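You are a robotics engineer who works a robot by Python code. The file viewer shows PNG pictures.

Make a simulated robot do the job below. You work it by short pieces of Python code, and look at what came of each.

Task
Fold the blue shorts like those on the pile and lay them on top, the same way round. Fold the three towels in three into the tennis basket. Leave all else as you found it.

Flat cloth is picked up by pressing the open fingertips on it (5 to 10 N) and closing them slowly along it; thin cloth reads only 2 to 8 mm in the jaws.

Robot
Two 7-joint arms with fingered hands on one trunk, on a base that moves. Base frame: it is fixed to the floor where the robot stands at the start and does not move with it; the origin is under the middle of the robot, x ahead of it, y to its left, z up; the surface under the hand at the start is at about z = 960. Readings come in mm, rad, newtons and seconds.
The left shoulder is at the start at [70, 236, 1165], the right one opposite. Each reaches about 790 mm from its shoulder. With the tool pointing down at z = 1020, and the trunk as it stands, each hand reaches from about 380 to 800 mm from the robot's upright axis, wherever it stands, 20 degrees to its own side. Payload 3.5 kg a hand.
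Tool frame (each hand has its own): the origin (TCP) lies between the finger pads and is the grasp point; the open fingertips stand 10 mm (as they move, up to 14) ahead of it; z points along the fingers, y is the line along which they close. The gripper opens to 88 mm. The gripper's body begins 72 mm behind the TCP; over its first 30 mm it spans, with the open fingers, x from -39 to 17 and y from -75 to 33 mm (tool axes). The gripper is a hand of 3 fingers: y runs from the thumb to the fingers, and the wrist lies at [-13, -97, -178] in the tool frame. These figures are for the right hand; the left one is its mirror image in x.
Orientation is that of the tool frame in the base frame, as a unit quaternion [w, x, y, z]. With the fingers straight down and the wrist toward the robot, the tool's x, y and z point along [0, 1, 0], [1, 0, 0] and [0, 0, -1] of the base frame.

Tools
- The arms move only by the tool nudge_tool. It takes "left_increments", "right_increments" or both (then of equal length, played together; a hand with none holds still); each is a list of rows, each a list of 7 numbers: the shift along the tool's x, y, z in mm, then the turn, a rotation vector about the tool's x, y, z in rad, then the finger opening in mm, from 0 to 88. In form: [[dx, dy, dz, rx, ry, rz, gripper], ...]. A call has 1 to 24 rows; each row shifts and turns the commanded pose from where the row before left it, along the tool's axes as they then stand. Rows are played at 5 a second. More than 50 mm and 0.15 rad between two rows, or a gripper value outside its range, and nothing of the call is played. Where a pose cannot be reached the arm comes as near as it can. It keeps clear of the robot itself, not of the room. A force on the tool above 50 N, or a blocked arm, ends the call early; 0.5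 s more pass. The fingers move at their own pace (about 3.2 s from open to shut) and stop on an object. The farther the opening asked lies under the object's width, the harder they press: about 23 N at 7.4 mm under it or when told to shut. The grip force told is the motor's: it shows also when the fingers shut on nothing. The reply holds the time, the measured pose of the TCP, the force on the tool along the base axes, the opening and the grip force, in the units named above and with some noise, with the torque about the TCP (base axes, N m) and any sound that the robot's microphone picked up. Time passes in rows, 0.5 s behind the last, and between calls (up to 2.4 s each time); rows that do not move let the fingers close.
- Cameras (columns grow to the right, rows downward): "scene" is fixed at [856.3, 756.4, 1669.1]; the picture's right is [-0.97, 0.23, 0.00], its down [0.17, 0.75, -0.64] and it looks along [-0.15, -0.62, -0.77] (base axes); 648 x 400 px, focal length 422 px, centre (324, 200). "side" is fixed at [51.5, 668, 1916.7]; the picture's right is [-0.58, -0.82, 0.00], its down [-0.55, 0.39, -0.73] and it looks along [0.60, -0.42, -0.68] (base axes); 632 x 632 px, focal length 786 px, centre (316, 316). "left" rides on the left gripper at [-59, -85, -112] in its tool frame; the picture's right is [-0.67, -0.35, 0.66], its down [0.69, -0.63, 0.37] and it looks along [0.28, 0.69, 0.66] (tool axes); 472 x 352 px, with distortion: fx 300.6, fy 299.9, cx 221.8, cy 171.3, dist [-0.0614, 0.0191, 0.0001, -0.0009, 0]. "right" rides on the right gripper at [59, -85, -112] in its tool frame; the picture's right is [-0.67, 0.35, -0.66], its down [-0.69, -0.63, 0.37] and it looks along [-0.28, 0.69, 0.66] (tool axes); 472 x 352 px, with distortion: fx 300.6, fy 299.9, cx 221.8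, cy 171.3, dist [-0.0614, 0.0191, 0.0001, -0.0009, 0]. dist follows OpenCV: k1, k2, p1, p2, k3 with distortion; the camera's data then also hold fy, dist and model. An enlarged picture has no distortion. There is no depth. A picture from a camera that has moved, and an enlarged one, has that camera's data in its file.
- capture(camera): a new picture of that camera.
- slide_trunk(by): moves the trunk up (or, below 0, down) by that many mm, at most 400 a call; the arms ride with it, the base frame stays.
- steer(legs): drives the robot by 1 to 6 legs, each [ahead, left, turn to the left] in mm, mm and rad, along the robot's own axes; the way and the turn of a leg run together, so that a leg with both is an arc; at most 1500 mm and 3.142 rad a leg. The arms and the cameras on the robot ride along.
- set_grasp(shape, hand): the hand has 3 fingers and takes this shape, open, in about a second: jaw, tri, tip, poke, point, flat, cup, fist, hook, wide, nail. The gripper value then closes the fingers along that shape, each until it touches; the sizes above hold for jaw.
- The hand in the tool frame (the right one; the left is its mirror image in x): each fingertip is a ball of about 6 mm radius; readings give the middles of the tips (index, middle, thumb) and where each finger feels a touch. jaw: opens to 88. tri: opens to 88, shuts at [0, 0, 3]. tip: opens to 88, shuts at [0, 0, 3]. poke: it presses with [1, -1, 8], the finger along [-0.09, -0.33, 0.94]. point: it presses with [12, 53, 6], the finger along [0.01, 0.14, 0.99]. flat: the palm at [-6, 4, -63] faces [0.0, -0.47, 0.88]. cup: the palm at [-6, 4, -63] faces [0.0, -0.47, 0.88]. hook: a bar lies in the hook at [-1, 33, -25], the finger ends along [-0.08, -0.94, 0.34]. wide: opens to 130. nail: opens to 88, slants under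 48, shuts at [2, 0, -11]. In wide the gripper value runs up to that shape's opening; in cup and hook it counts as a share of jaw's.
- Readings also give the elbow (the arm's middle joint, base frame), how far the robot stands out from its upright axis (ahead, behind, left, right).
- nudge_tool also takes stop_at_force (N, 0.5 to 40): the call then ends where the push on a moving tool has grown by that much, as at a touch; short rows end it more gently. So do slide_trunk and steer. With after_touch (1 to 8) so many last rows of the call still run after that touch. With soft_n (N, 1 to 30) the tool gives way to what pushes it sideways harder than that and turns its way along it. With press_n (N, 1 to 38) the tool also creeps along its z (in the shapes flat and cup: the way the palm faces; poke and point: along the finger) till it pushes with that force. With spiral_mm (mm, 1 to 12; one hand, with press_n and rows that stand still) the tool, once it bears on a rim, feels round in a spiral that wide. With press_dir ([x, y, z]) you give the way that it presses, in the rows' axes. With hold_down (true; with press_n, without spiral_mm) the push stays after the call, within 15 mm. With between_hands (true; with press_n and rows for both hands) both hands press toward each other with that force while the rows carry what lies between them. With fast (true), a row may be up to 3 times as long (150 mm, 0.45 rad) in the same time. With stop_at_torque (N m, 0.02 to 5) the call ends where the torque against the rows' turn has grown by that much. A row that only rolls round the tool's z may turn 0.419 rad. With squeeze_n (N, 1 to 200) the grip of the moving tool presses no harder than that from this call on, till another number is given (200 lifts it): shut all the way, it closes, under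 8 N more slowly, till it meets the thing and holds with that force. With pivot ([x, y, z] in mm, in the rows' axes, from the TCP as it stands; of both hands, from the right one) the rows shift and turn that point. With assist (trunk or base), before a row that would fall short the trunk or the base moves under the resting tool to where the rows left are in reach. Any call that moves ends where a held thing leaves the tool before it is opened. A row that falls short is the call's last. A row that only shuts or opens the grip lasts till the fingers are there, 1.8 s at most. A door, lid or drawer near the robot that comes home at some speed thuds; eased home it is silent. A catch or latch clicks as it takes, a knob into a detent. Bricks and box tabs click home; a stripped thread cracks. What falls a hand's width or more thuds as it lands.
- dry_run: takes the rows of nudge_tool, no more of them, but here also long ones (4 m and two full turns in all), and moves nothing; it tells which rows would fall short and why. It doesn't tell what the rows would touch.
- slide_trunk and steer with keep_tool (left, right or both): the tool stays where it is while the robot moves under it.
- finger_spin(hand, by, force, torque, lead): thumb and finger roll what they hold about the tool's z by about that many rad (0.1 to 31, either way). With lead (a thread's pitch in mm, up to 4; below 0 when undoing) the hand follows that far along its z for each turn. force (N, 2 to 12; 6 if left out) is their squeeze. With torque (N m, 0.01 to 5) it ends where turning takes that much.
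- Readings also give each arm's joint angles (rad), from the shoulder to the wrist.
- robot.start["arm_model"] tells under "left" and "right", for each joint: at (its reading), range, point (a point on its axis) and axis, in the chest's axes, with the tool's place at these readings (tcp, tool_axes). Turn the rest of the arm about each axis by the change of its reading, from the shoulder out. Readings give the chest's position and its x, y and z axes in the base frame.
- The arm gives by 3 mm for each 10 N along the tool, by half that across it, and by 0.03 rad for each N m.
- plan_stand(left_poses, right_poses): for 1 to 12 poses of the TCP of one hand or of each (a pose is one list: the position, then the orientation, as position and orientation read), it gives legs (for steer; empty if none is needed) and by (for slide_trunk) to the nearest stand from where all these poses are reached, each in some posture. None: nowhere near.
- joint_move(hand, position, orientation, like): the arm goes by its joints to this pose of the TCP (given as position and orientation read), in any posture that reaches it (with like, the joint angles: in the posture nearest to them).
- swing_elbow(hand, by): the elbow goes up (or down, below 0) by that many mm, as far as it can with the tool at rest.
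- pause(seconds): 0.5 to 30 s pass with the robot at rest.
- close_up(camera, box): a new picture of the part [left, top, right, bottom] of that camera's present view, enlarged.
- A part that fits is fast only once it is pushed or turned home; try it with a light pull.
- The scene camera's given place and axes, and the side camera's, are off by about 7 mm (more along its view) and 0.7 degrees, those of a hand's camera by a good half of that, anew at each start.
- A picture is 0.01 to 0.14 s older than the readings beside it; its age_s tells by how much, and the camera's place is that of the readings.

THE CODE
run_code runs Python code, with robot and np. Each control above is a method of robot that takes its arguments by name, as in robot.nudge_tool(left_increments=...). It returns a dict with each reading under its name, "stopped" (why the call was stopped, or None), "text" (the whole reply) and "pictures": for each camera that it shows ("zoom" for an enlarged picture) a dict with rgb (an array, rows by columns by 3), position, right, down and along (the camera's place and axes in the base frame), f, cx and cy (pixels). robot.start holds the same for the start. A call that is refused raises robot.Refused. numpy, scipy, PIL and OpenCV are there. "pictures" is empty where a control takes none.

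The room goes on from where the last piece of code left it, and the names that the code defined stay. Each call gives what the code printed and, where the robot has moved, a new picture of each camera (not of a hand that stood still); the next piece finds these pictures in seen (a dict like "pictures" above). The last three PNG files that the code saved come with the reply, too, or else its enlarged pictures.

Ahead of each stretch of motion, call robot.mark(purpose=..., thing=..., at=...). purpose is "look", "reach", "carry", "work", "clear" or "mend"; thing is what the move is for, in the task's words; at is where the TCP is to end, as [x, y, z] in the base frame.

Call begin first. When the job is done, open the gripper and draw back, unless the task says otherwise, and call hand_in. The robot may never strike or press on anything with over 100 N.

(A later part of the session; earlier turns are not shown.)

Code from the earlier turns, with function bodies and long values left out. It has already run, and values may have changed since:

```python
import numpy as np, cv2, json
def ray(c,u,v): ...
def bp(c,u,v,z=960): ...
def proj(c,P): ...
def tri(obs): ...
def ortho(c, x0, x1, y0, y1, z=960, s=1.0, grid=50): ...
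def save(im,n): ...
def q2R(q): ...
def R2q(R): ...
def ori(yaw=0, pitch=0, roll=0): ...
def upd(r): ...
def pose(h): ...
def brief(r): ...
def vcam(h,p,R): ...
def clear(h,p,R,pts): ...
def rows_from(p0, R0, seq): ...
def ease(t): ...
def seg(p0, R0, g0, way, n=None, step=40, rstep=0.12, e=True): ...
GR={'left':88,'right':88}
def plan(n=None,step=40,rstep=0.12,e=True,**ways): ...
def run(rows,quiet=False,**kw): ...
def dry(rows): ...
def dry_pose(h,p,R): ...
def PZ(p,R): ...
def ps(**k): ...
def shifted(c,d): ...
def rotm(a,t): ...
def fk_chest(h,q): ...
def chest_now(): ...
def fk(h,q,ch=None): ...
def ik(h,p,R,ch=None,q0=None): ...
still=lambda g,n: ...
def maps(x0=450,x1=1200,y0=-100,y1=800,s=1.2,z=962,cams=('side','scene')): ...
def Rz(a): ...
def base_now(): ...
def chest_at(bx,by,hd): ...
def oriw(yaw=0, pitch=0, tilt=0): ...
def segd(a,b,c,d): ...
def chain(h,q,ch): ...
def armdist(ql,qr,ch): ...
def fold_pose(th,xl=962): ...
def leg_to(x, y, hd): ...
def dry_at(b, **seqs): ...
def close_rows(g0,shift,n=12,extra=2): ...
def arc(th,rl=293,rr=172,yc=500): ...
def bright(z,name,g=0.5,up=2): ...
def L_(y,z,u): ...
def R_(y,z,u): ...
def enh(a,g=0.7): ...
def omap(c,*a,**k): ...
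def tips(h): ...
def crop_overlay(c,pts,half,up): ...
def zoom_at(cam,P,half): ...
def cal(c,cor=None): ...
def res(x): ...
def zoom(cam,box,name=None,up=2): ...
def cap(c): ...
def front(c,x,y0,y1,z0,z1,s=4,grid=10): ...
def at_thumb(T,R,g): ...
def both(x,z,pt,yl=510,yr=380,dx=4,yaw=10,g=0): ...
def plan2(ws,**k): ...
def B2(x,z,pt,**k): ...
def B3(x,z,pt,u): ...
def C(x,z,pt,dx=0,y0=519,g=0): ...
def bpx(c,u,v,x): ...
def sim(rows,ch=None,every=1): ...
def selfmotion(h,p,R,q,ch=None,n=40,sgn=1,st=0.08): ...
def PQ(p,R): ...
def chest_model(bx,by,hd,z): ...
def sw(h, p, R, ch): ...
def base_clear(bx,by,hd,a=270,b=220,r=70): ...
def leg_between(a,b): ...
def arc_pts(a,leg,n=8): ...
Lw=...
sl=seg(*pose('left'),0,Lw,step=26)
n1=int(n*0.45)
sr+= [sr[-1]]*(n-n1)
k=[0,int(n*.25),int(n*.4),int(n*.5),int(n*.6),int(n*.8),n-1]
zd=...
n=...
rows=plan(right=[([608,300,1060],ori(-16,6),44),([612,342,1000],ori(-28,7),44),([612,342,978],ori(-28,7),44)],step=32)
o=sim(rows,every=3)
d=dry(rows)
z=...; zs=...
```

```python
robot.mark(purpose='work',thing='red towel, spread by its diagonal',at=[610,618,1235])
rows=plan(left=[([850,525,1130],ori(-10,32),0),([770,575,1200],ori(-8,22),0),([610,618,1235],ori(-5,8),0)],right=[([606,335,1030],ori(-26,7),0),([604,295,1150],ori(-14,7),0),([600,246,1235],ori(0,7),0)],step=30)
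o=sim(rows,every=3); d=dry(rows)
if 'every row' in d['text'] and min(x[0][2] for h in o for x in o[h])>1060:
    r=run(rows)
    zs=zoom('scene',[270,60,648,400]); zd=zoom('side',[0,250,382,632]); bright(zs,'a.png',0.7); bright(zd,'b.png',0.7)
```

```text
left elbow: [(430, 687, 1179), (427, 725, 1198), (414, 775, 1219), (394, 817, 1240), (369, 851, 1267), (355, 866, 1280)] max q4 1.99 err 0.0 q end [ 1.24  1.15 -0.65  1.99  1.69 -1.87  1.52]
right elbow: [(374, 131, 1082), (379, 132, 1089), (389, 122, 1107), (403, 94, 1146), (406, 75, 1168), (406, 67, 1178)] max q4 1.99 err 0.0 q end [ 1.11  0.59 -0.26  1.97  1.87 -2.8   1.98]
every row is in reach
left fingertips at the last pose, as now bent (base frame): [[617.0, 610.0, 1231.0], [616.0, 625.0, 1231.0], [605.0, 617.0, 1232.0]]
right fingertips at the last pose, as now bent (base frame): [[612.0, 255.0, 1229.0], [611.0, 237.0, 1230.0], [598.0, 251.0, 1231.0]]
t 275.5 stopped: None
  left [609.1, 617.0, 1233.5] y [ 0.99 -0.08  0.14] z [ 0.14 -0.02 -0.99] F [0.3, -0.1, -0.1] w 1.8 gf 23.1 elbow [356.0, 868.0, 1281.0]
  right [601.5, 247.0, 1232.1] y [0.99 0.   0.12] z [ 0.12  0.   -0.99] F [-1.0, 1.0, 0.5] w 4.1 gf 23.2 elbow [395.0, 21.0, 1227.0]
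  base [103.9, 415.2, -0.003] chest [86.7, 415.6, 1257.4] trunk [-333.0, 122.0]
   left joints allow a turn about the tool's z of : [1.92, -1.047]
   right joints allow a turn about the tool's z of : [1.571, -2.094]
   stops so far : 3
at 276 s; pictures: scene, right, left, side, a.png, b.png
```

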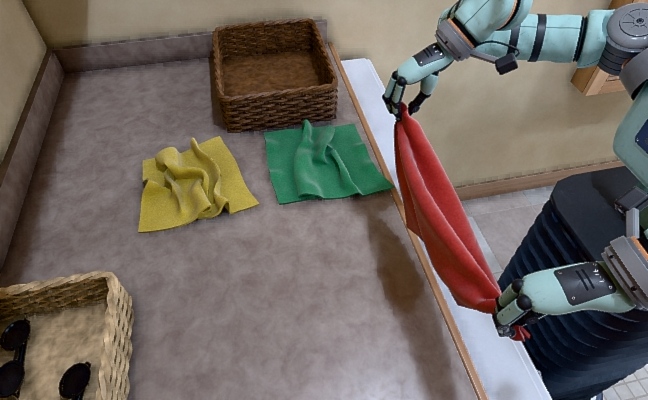

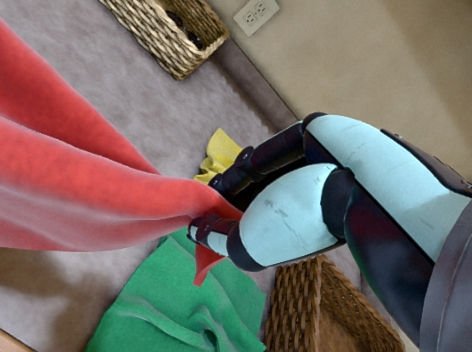

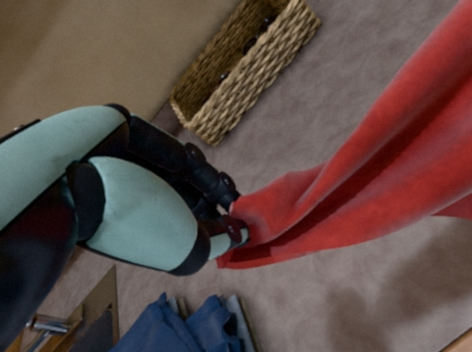

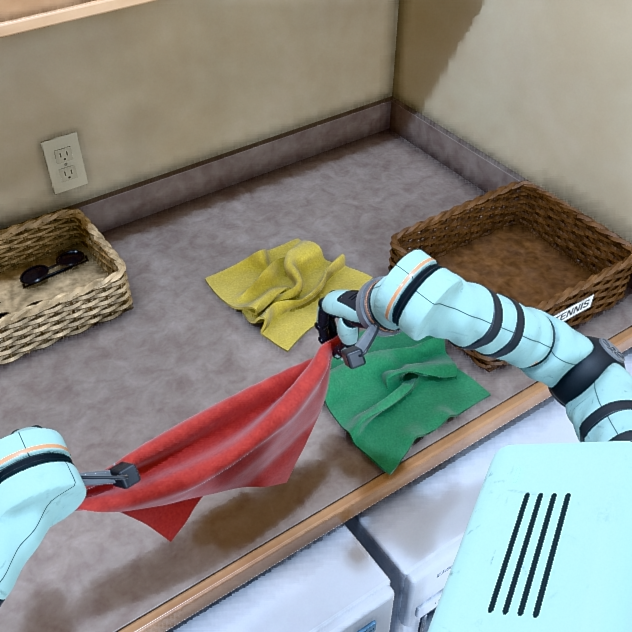

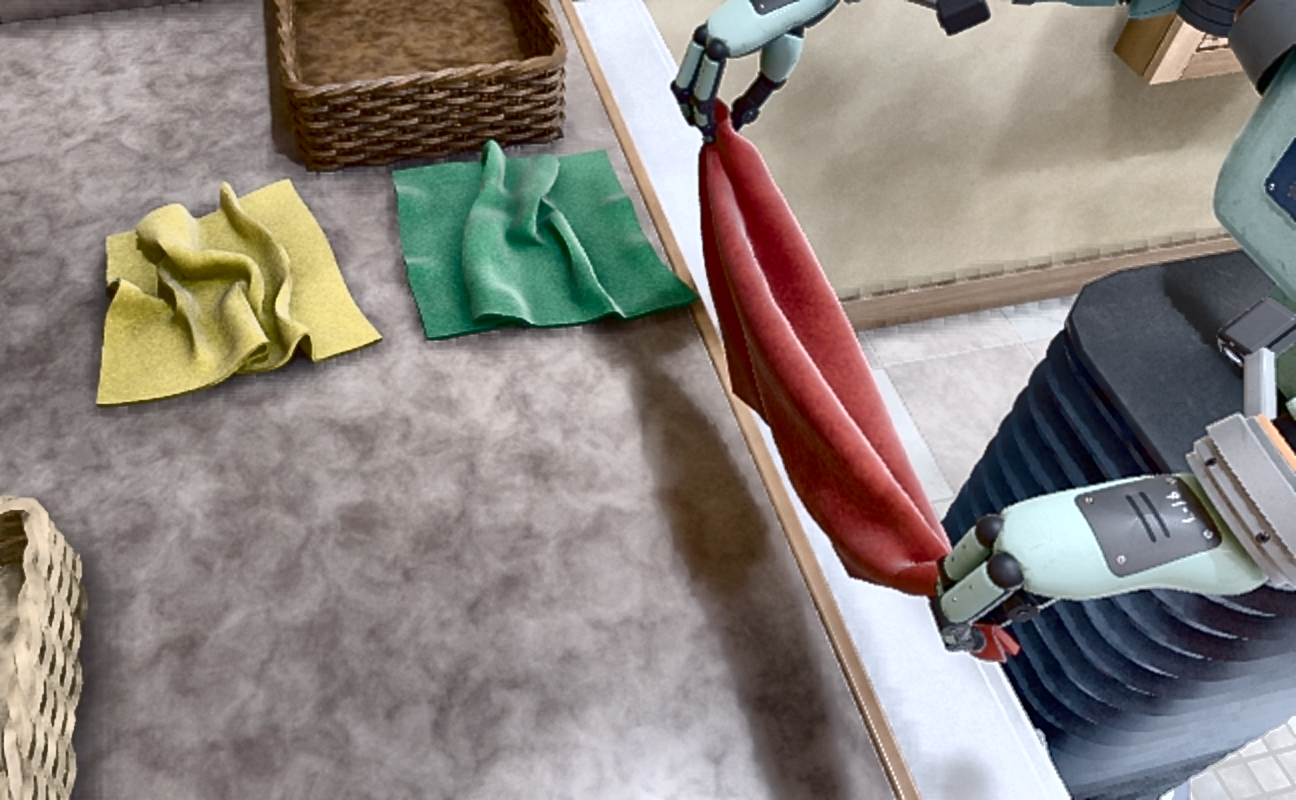

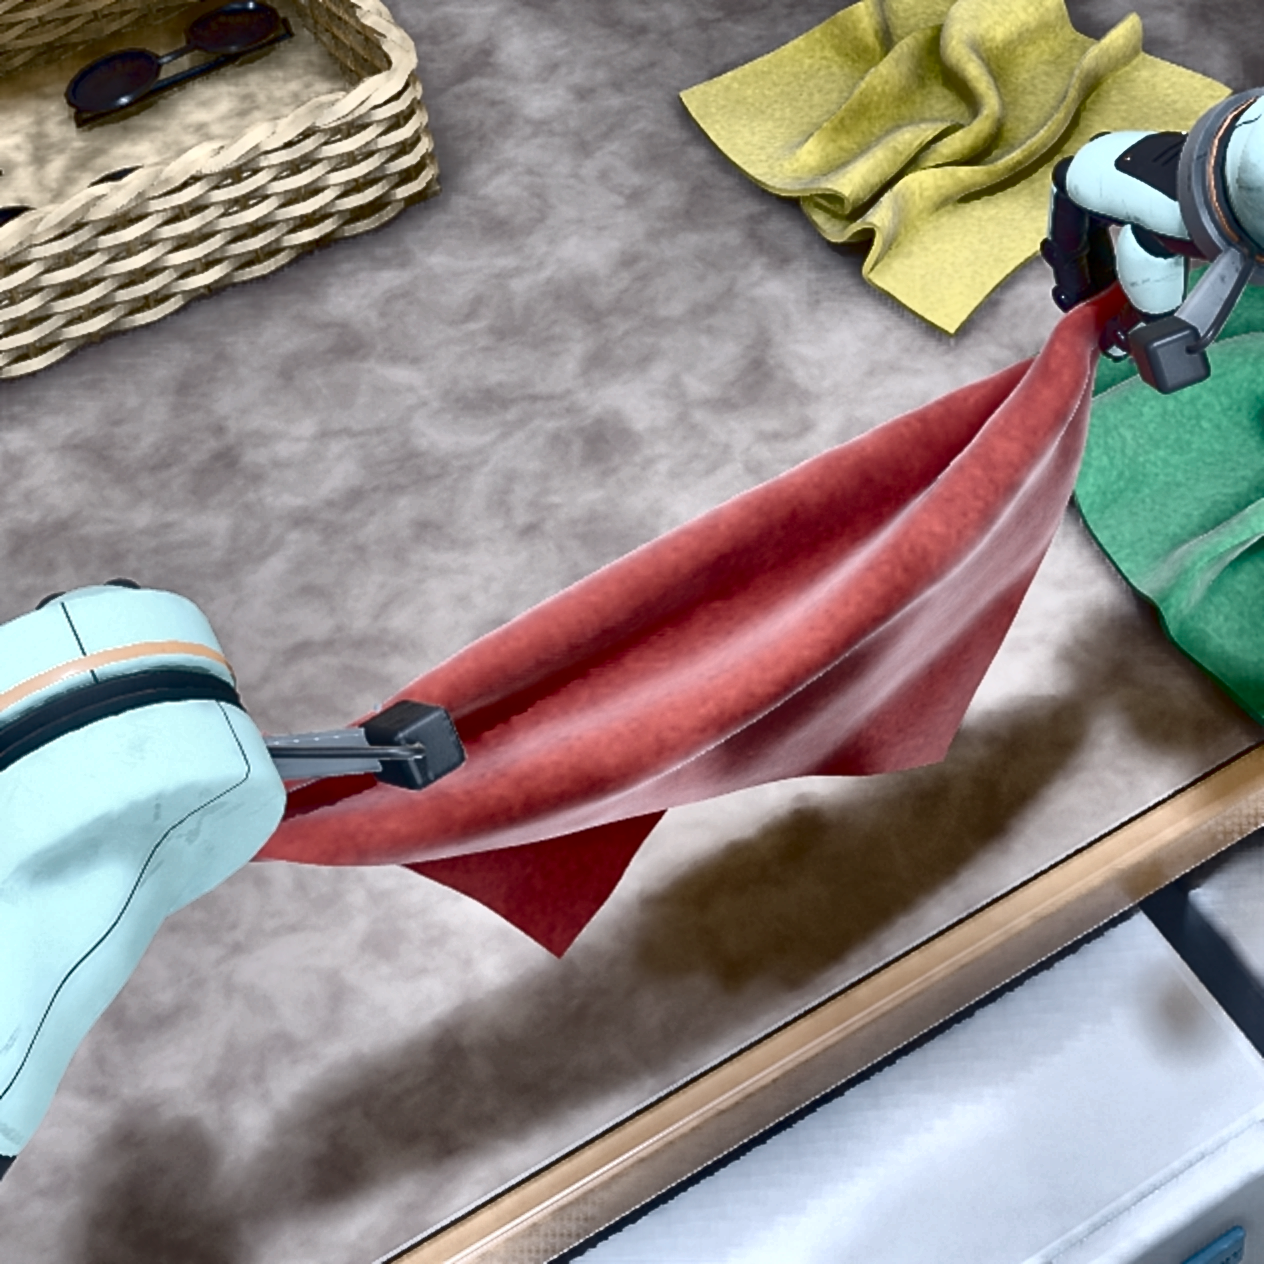

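```python
print('B',tri([(zd,280,479),(zs,425,288.5)]))
def onx(c,u,v,x):
    o,d=ray(c,u,v); return o+d*(x-o[0])/d[0]
print('B plane',onx(zd,280,479,610).round(),onx(zd,280,479,630).round(),'D',onx(zd,471.5,381,590).round(),onx(zd,471.5,381,610).round(), tri([(zd,471.5,381),(zs,368,198)]))
l=cap('left'); print(l['rgb'].shape); bright(l,'a.png',0.7)
z=zoom('left',[170,170,330,290]); bright(z,'b.png',0.7)
```

```text
B (array([ 584.75618165,  514.06381277, 1068.02272795]), [1.5460675738078329, 1.5460675738078085])
B plane [ 610.  505. 1028.] [630. 499. 996.] D [ 590.  339. 1044.] [ 610.  326. 1011.] (array([ 593.51742808,  337.7070941 , 1036.99942903]), [1.55483081898294, 1.5548308189828803])
(352, 472, 3)
at 278 s; pictures: a.png, b.png
```

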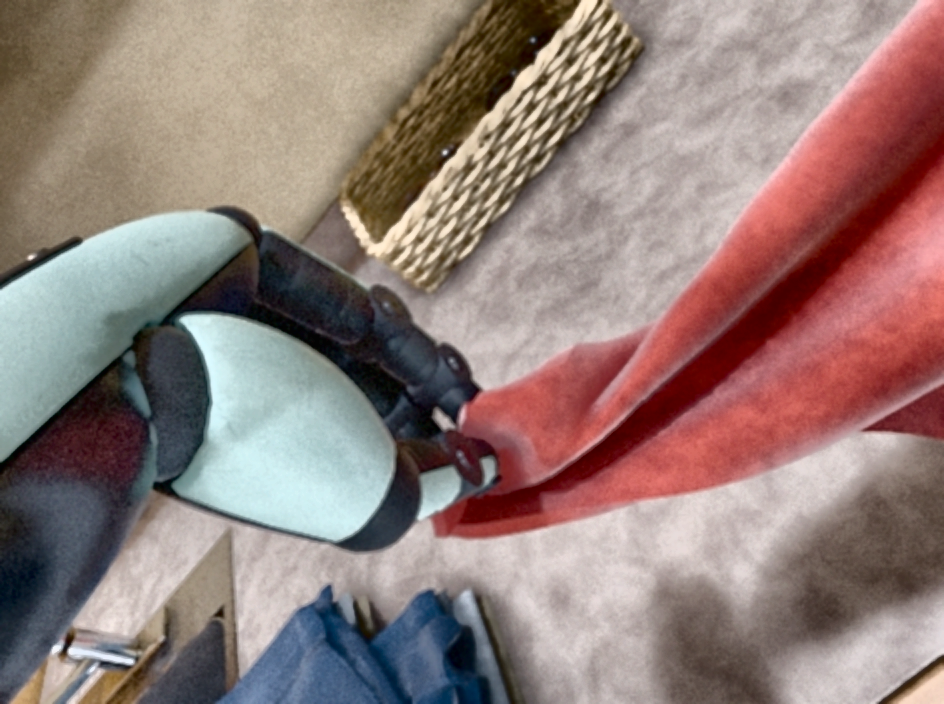

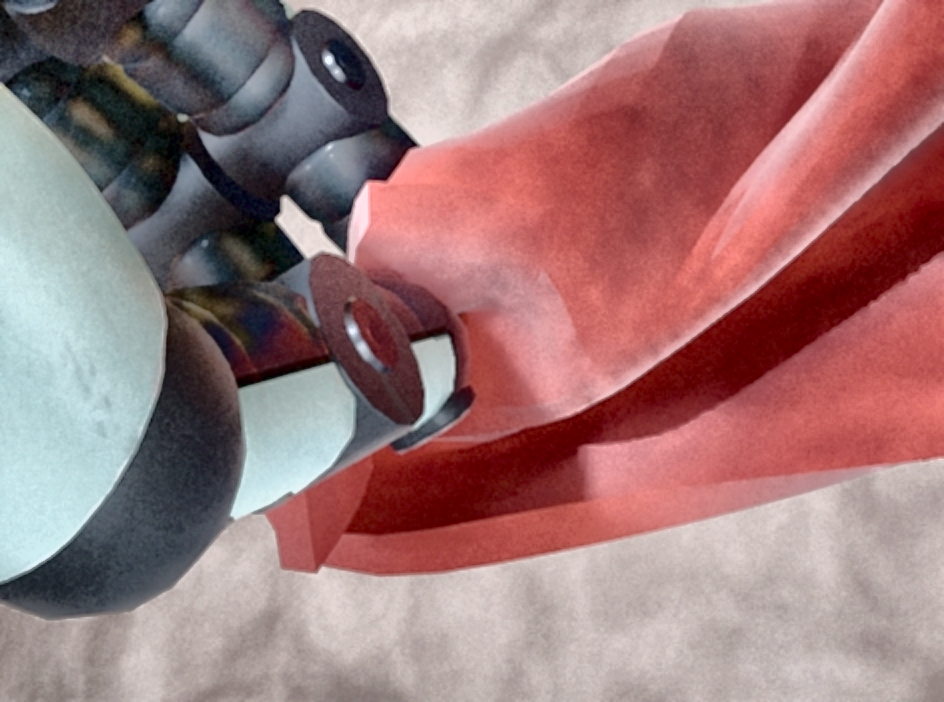

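```python
robot.mark(purpose='work',thing='red towel, drawn over the edge onto the counter',at=[790,605,1005])
Lw=[([545,617,1200],ori(-4,2),0),([528,617,1135],ori(-4,0),0),([580,617,1105],ori(-4,4),0),([690,612,1050],ori(-6,12),0),([790,605,1005],ori(-10,20),0)]
Rw=[([543,247,1200],ori(0,2),0),([528,247,1135],ori(0,0),0),([586,247,1105],ori(-2,4),0),([720,244,1050],ori(-6,16),0),([850,241,1000],ori(-8,30),0)]
rows=plan(left=Lw,right=Rw,step=27)
o=sim(rows,every=3); d=dry(rows); print(len(rows['left_increments']))
if 'every row' in d['text'] and min(x[0][2] for h in o for x in o[h])>1060 and max(x[1][3] for h in o for x in o[h])<2.4:
    r=run(rows)
    zs=zoom('scene',[200,190,540,400]); zd=zoom('side',[0,300,320,620])
    save(np.hstack([omap(zs,540,960,200,660,z=963,s=1.4),omap(zd,540,960,200,660,z=963,s=1.4)]),'a.png'); bright(zd,'b.png',0.7)
```

```text
left elbow: [(350, 871, 1284), (334, 885, 1291), (323, 894, 1270), (327, 888, 1231), (341, 868, 1195), (357, 843, 1171), (371, 817, 1158), (385, 792, 1152), (389, 785, 1152)] max q4 2.31 err 0.0 q end [ 1.    0.71 -0.86  1.24  0.79 -0.83  0.92]
right elbow: [(390, 12, 1232), (375, -9, 1238), (360, -14, 1190), (359, 9, 1144), (365, 28, 1130), (378, 51, 1130), (394, 82, 1135), (410, 121, 1144), (414, 134, 1148)] max q4 2.27 err 0.0 q end [ 1.12  0.4  -0.89  0.81  0.22 -0.81  1.43]
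every row is in reach
left fingertips at the last pose, as now bent (base frame): [[797.0, 598.0, 1005.0], [799.0, 613.0, 1005.0], [787.0, 606.0, 1003.0]]
right fingertips at the last pose, as now bent (base frame): [[861.0, 247.0, 1001.0], [858.0, 232.0, 1001.0], [848.0, 244.0, 996.0]]
23
t 283.4 stopped: None
  left [790.6, 607.0, 1005.8] y [ 0.92 -0.16  0.34] z [ 0.34 -0.05 -0.94] F [0.1, 1.3, -0.8] w 1.8 gf 23.1 elbow [388.0, 784.0, 1147.0]
  right [850.8, 241.5, 999.8] y [ 0.86 -0.12  0.5 ] z [ 0.49 -0.07 -0.87] F [-0.2, -1.4, 1.6] w 3.9 gf 23.3 elbow [412.0, 141.0, 1142.0]
  base [103.9, 415.2, -0.003] chest [87.4, 415.7, 1258.3] trunk [-333.0, 122.0]
   left joints allow a turn about the tool's z of : [0.349, -1.571]
   right joints allow a turn about the tool's z of : [0.524, -0.524]
   stops so far : 3
at 283 s; pictures: scene, right, left, side, a.png, b.png
```

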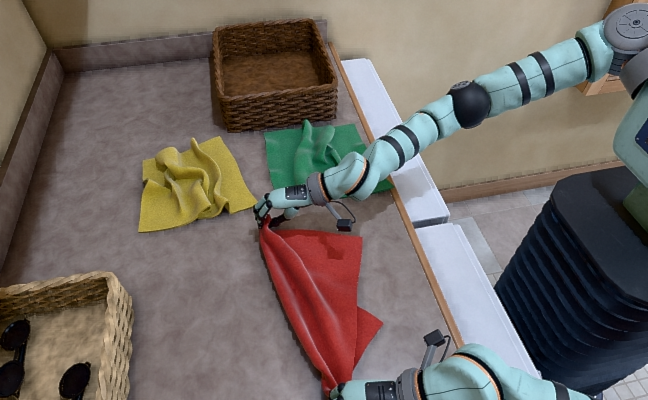

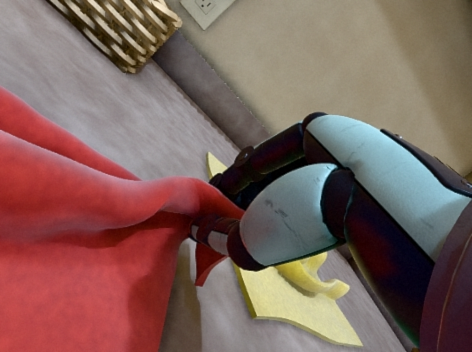

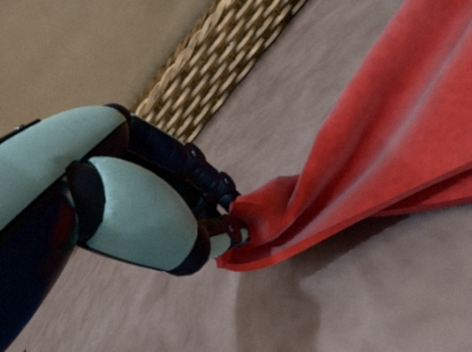

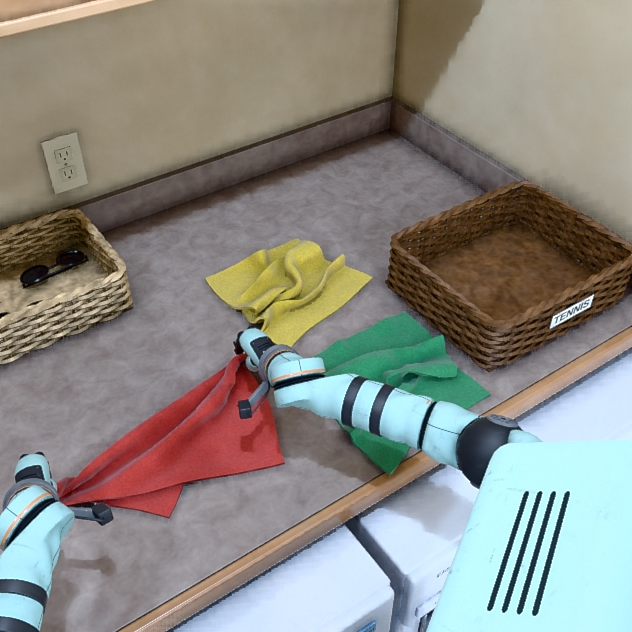

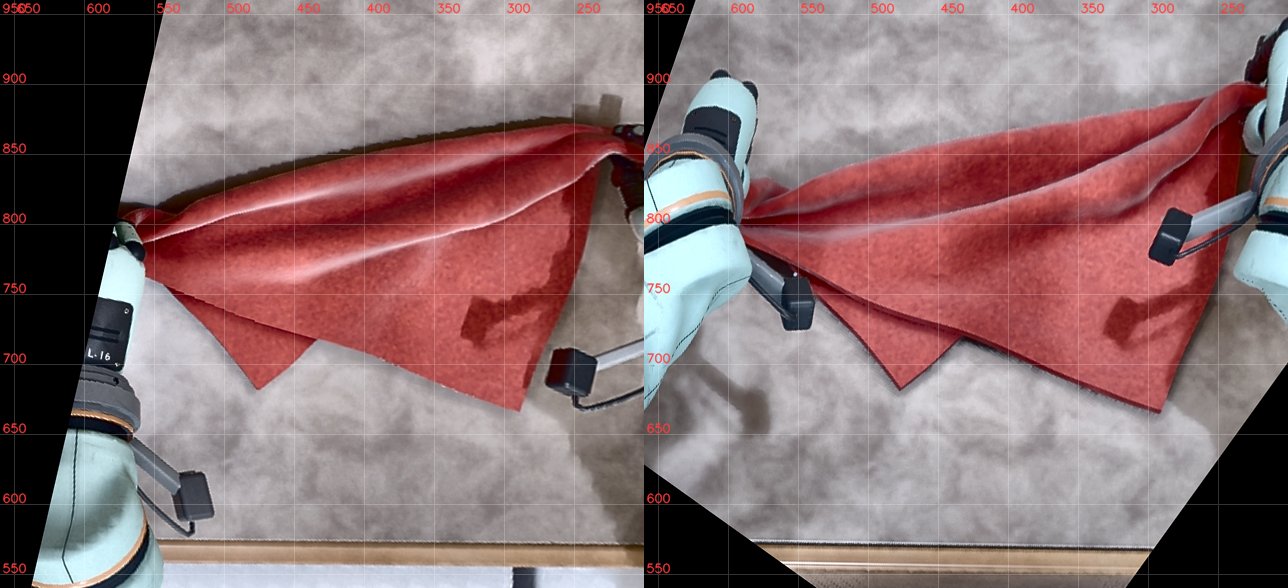

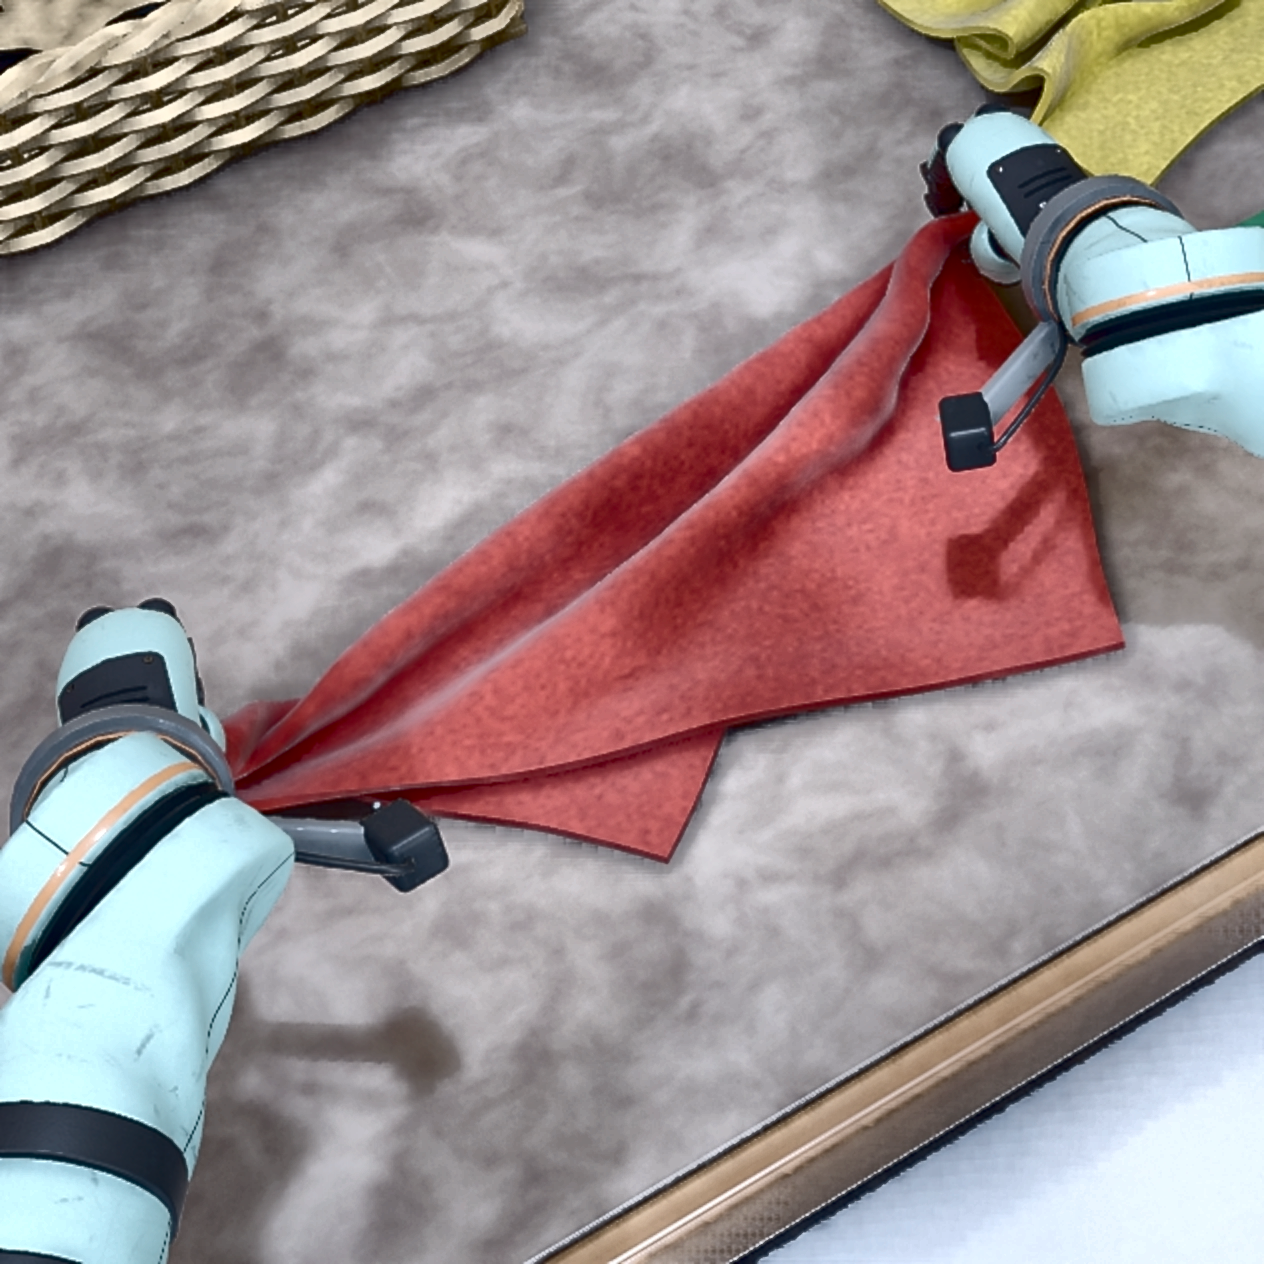

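```python
robot.mark(purpose='reach',thing='red towel, second corner of the short edge',at=[691,477,971])
pR,RR_=pose('right')
sr=[(pR,RR_,g) for g in (8,16,24,30)]
sr+=seg(pR,RR_,30,[([838,243,1040],ori(-8,26),38),([760,350,1075],ori(-8,13),44),([694,468,1030],ori(-10,4),44),([691.5,477,976],ori(-10,4),44)],step=34)
sl=seg(*pose('left'),0,[([788,612,1012],ori(-38,18),0)],n=10); sl+=[sl[-1]]*(len(sr)-len(sl))
rows={'left_increments':rows_from(*pose('left'),sl),'right_increments':rows_from(*pose('right'),sr)}
o=sim(rows,every=4); d=dry(rows); print(len(sr))
if 'every row' in d['text'] and min(x[0][2] for h in o for x in o[h])>1060:
    r=run(rows)
    rr=cap('right'); save(omap(rr,640,800,400,560,z=963,s=5,grid=10),'a.png'); print(tips('right'))
```

```text
left elbow: [(388, 786, 1150), (391, 795, 1168), (396, 783, 1165), (398, 780, 1165), (398, 780, 1165), (398, 780, 1165)] max q4 1.23 err 0.0 q end [ 1.04  0.7  -0.75  0.95  1.75 -0.8  -0.33]
right elbow: [(412, 140, 1142), (413, 132, 1147), (416, 135, 1152), (412, 221, 1143), (397, 262, 1134), (395, 263, 1129)] max q4 1.21 err 0.0 q end [ 1.14 -0.05 -0.75  0.95  0.61 -1.67  1.63]
every row is in reach
left fingertips at the last pose, as now bent (base frame): [[791.0, 601.0, 1011.0], [798.0, 614.0, 1010.0], [785.0, 613.0, 1009.0]]
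right fingertips at the last pose, as now bent (base frame): [[702.0, 482.0, 972.0], [698.0, 467.0, 972.0], [688.0, 480.0, 973.0]]
18
t 287.6 stopped: None
  left [788.4, 612.2, 1011.0] y [ 0.75 -0.59  0.31] z [ 0.24 -0.2  -0.95] F [-0.4, 0.1, -0.4] w 1.4 gf 23.0 elbow [399.0, 784.0, 1173.0]
  right [691.1, 477.1, 975.2] y [ 0.98 -0.17  0.07] z [ 0.07 -0.02 -1.  ] F [0.7, -1.4, 2.8] w 43.0 gf 0.0 elbow [401.0, 256.1, 1137.0]
  base [103.9, 415.2, -0.003] chest [87.5, 416.8, 1257.9] trunk [-333.0, 122.0]
   left joints allow a turn about the tool's z of : [0.349, -0.175]
   right joints allow a turn about the tool's z of : [0.349, -1.571]
   stops so far : 3
[[719.86492248 477.62641752 972.62665208]
 [717.34966677 462.54097796 974.39385381]
 [664.06270234 481.72829258 970.49431802]]
at 288 s; pictures: scene, right, left, side, a.png
```

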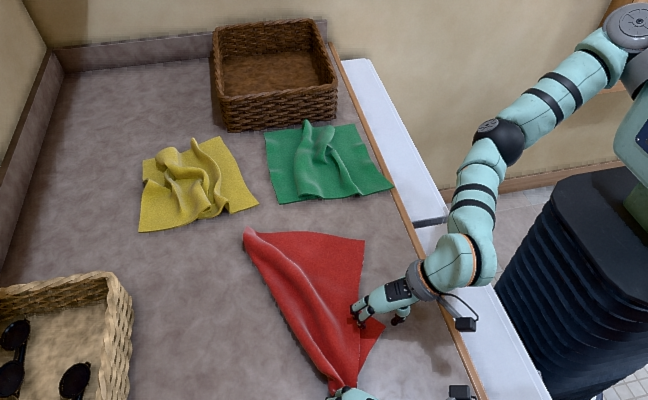

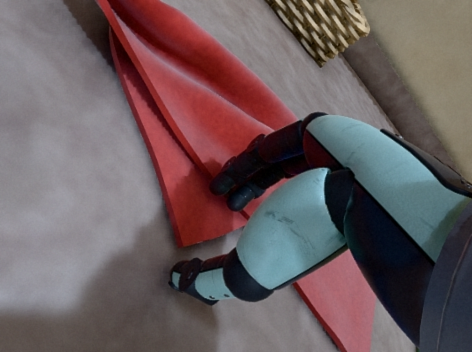

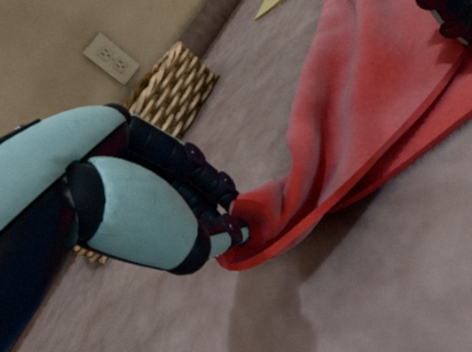

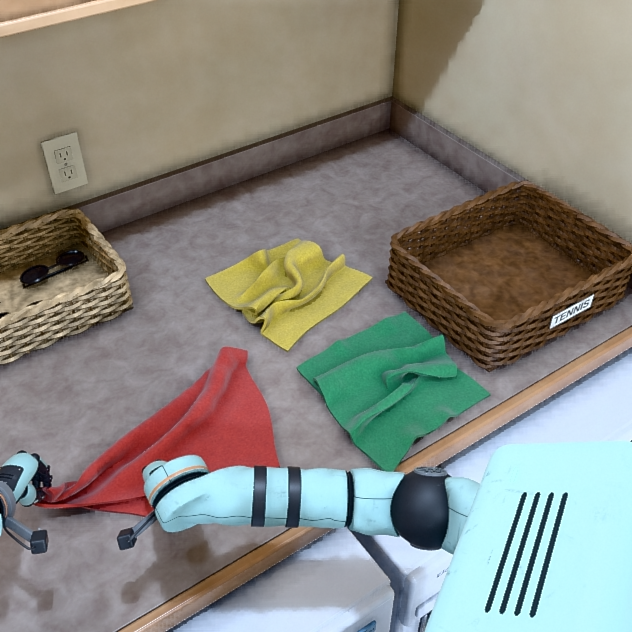

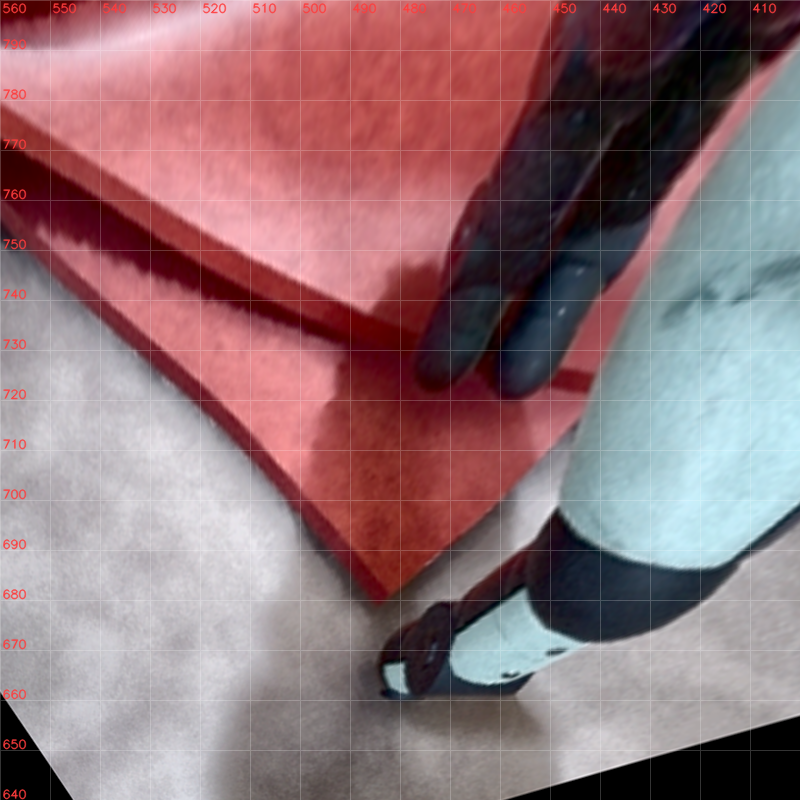

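```python
r=robot.nudge_tool(right_increments=[[1.5,-1,0,0,0,0,44]]*2+still(44,3),press_n=7); upd(r); print(tips('right'))
r=robot.nudge_tool(right_increments=close_rows(44,-12,n=10),press_n=7); upd(r); GR['right']=0; brief(r); print(tips('right'))
z=zoom('right',[110,140,330,305]); bright(z,'a.png',0.7); zs=zoom('scene',[310,270,450,360]); bright(zs,'b.png',0.7)
```

```text
[[718.66879062 481.13137281 969.87129892]
 [715.7126353  466.01831843 971.98476358]
 [662.85518493 485.54169946 968.55583766]]
t 291.6 stopped: None
  left [788.0, 611.8, 1011.5] y [ 0.75 -0.59  0.32] z [ 0.24 -0.2  -0.95] F [0.3, 0.7, -0.7] w 1.4 gf 22.9 elbow [399.0, 783.0, 1173.0]
  right [678.3, 482.2, 970.8] y [ 0.98 -0.17  0.08] z [ 0.07 -0.02 -1.  ] F [1.4, -1.3, 9.1] w 5.1 gf 22.9 elbow [397.0, 255.0, 1128.0]
  base [103.9, 415.2, -0.003] chest [86.6, 416.4, 1257.9] trunk [-333.0, 122.0]
   left_mean force : [0.06, 0.52, -0.3]
   right_mean force : [2.57, -0.53, 8.12]
   right joints allow a turn about the tool's z of : [0.524, -1.745]
   stops so far : 3
[[683.40135849 483.95599548 969.24352275]
 [680.52849856 473.2942788  970.90919778]
 [680.65671758 480.58739385 973.60809252]]
at 292 s; pictures: scene, right, side, a.png, b.png
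```

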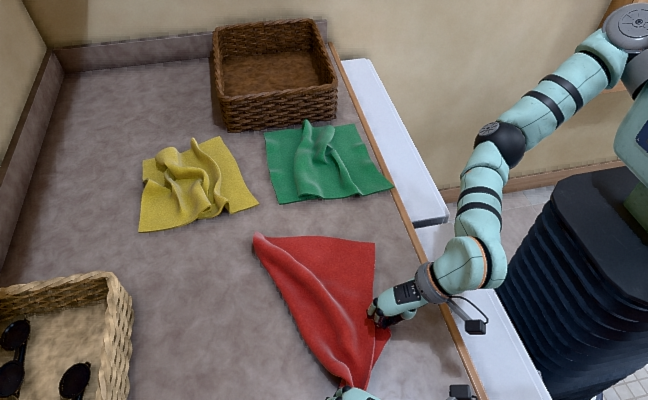

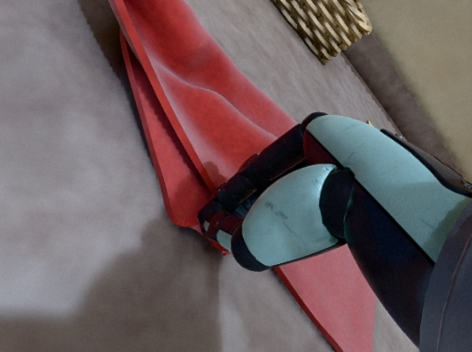

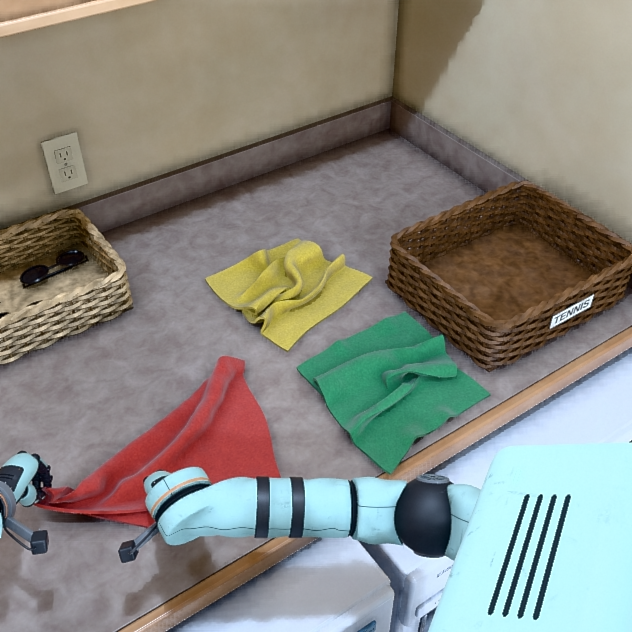

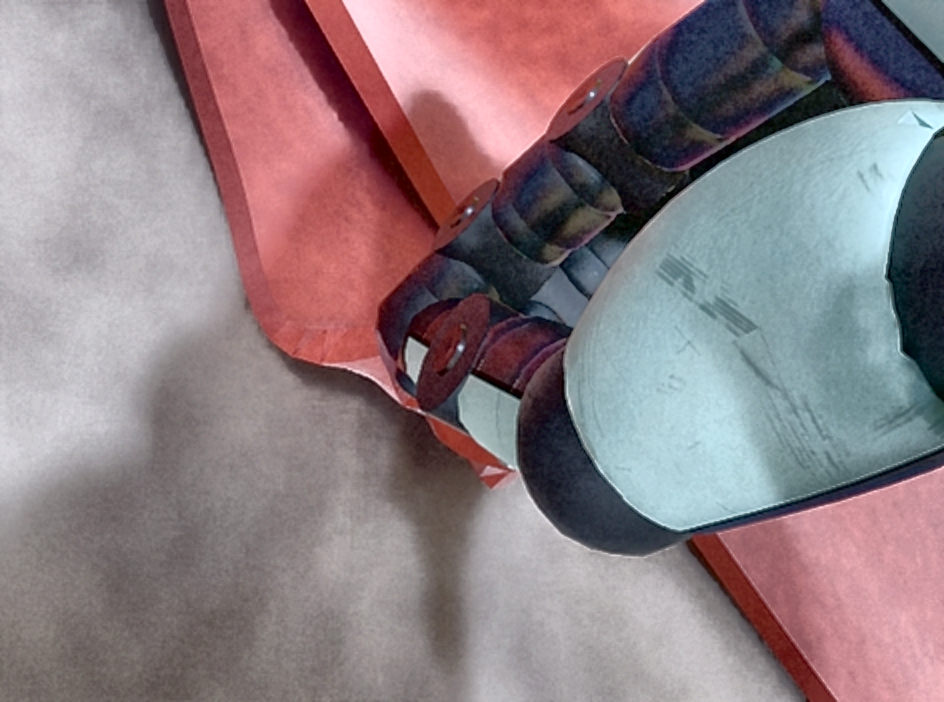

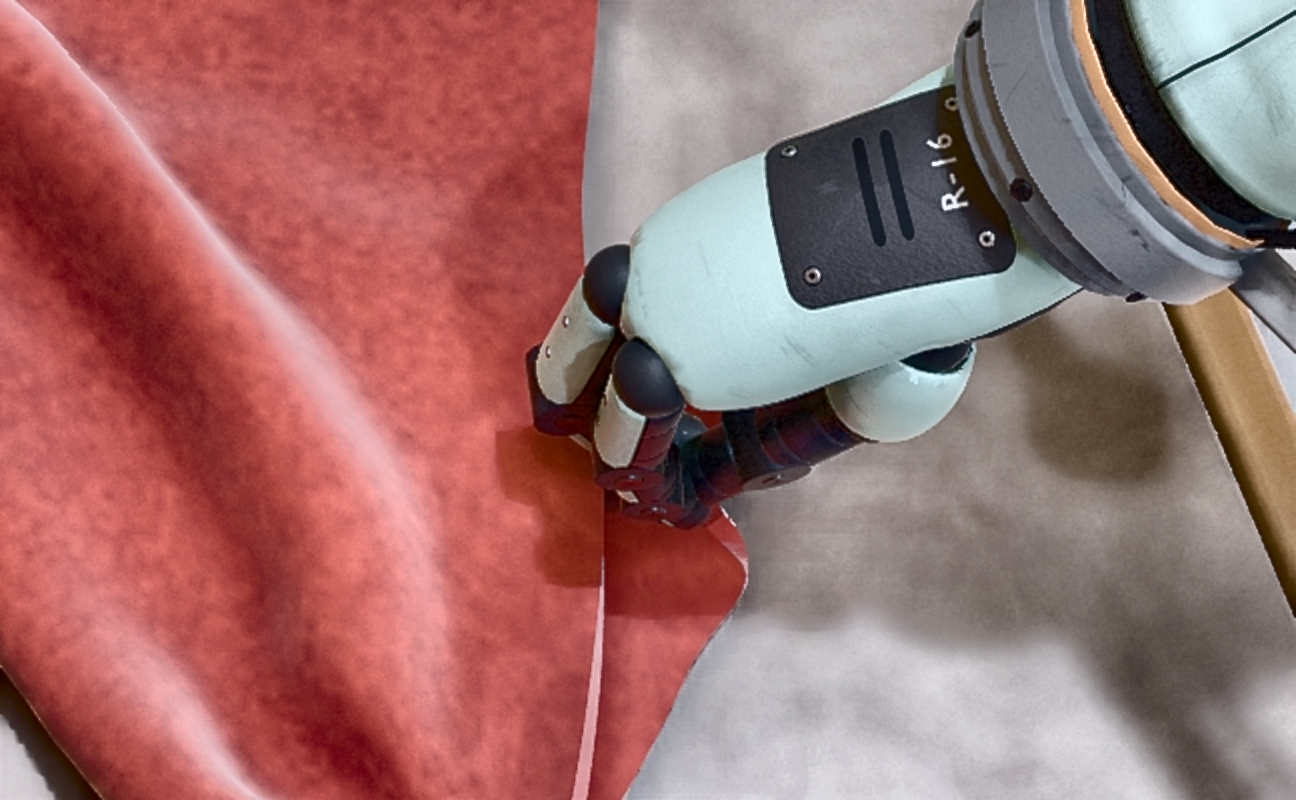

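```python
robot.mark(purpose='carry',thing='red towel, second corner',at=[675,480,998])
r=run(plan(right=[([675,480,998],ori(-10,4),0)],step=10)); print(tips('right'))
z=zoom('right',[110,140,330,305]); bright(z,'a.png',0.7); rr=cap('right'); save(omap(rr,620,780,400,560,z=963,s=5,grid=10),'b.png')
```

```text
t 292.8 stopped: stopped in row 3 (right hand): the held thing left the tool; the commanded pose is now the measured one
  left [788.4, 612.3, 1011.3] y [ 0.75 -0.59  0.31] z [ 0.24 -0.2  -0.95] F [-0.2, 0.7, 0.0] w 1.4 gf 23.0 elbow [399.0, 784.0, 1173.0]
  right [676.1, 481.1, 988.8] y [ 0.98 -0.18  0.07] z [ 0.07 -0.01 -1.  ] F [0.8, -1.4, -0.9] w 0.0 gf 4.5 elbow [398.0, 252.0, 1129.0]
  base [103.9, 415.2, -0.003] chest [87.4, 416.7, 1257.9] trunk [-333.0, 122.0]
   right joints allow a turn about the tool's z of : [0.524, -1.745]
   stops so far : 3
   stopped in row 3 (right hand) : the held thing left the tool; the commanded pose is now the measured one
[[682.80065869 484.68519907 985.44328721]
 [678.00972562 471.32058271 985.90587743]
 [674.81413414 480.82977698 987.60688286]]
at 293 s; pictures: scene, right, side, a.png, b.png
```

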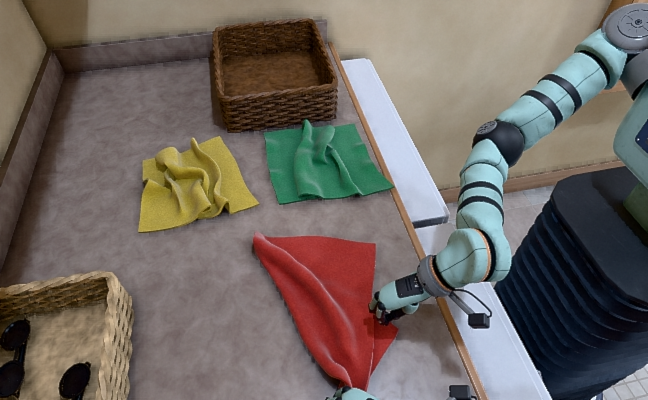

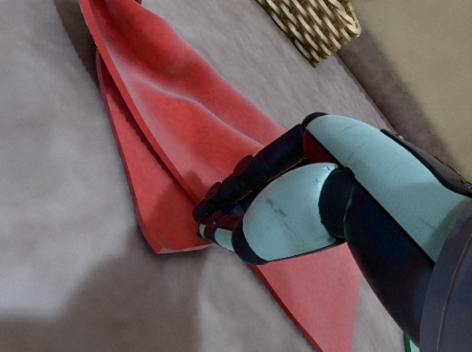

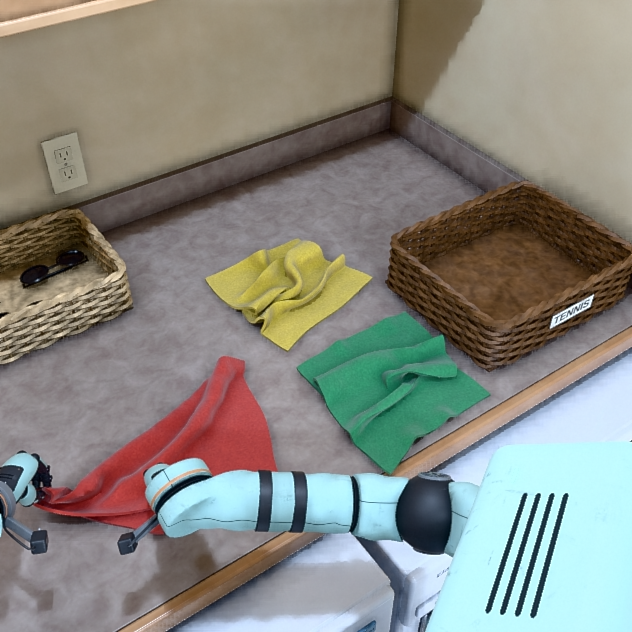

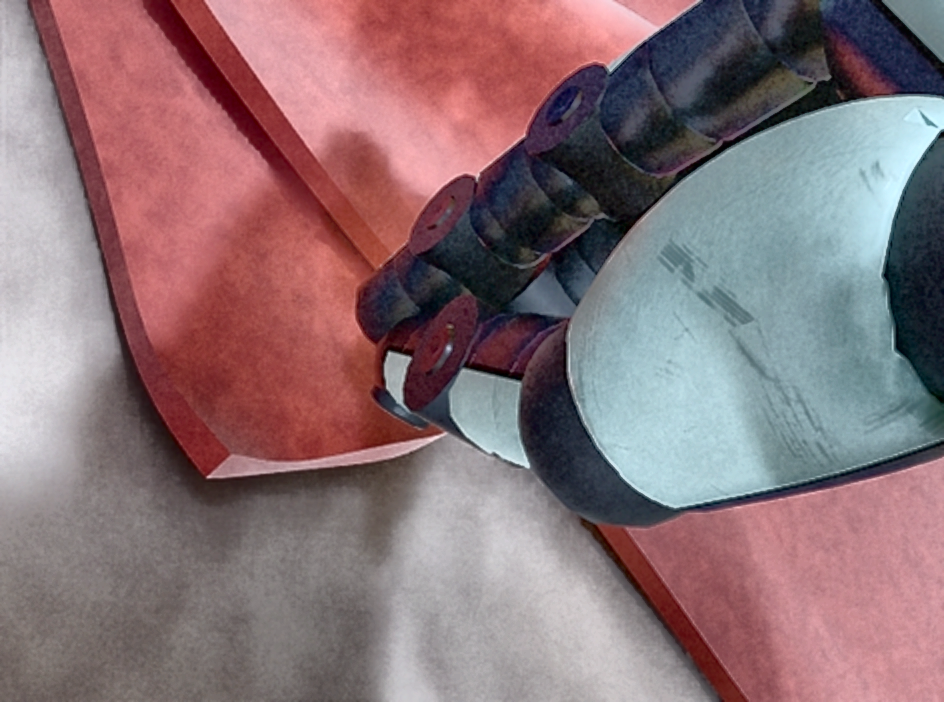

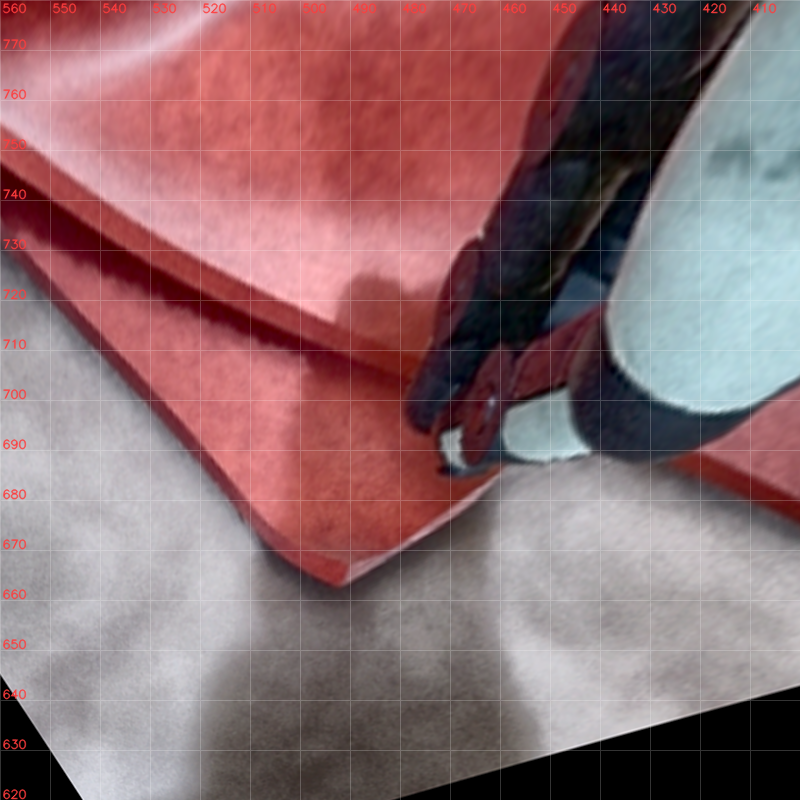

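```python
robot.mark(purpose='mend',thing='red towel, second corner, anew',at=[682,483,992])
GR['right']=2
rows=plan(left=[([800,617,1062],ori(-36,20),0)],right=[([682,483,994],ori(42,7),48)],n=10)
o=sim(rows,every=4); d=dry(rows)
if 'every row' in d['text'] and min(x[0][2] for h in o for x in o[h])>1060:
    r=run(rows)
    rr=cap('right'); l=cap('left'); zs=zoom('scene',[310,270,450,360]); print(tips('right'))
    save(np.hstack([omap(rr,620,780,420,580,z=963,s=4,grid=10),omap(zs,620,780,420,580,z=963,s=4,grid=10)]),'a.png')
```

```text
left elbow: [(400, 784, 1174), (402, 787, 1184), (404, 790, 1195), (404, 790, 1197)] max q4 0.98 err 0.0 q end [ 1.14  0.77 -0.84  0.98  1.8  -0.78 -0.25]
right elbow: [(399, 245, 1127), (407, 202, 1128), (412, 178, 1136), (413, 176, 1138)] max q4 1.24 err 0.0 q end [ 1.13  0.25 -0.87  1.19  1.1  -1.12  0.56]
every row is in reach
left fingertips at the last pose, as now bent (base frame): [[802.0, 606.0, 1062.0], [809.0, 619.0, 1061.0], [796.0, 617.0, 1060.0]]
right fingertips at the last pose, as now bent (base frame): [[683.0, 490.0, 990.0], [690.0, 478.0, 991.0], [681.0, 481.0, 993.0]]
t 295.9 stopped: None
  left [800.1, 616.8, 1061.8] y [ 0.76 -0.55  0.34] z [ 0.28 -0.2  -0.94] F [-0.3, 1.5, -0.9] w 1.4 gf 23.2 elbow [403.0, 790.0, 1196.0]
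  right [681.4, 482.4, 993.7] y [0.74 0.66 0.13] z [ 0.1   0.09 -0.99] F [0.7, 0.4, 1.3] w 46.2 gf 0.0 elbow [413.0, 173.0, 1139.0]
  base [103.9, 415.2, -0.003] chest [87.6, 416.4, 1258.4] trunk [-333.0, 122.0]
   left joints allow a turn about the tool's z of : [0.349, -0.175]
   right joints allow a turn about the tool's z of : [1.571, -0.873]
   stops so far : 3
[[699.45977332 505.82865332 994.15032344]
 [710.14535068 494.99344751 994.7391795 ]
 [659.17755497 461.28766673 988.91645309]]
at 296 s; pictures: scene, right, left, side, a.png
```

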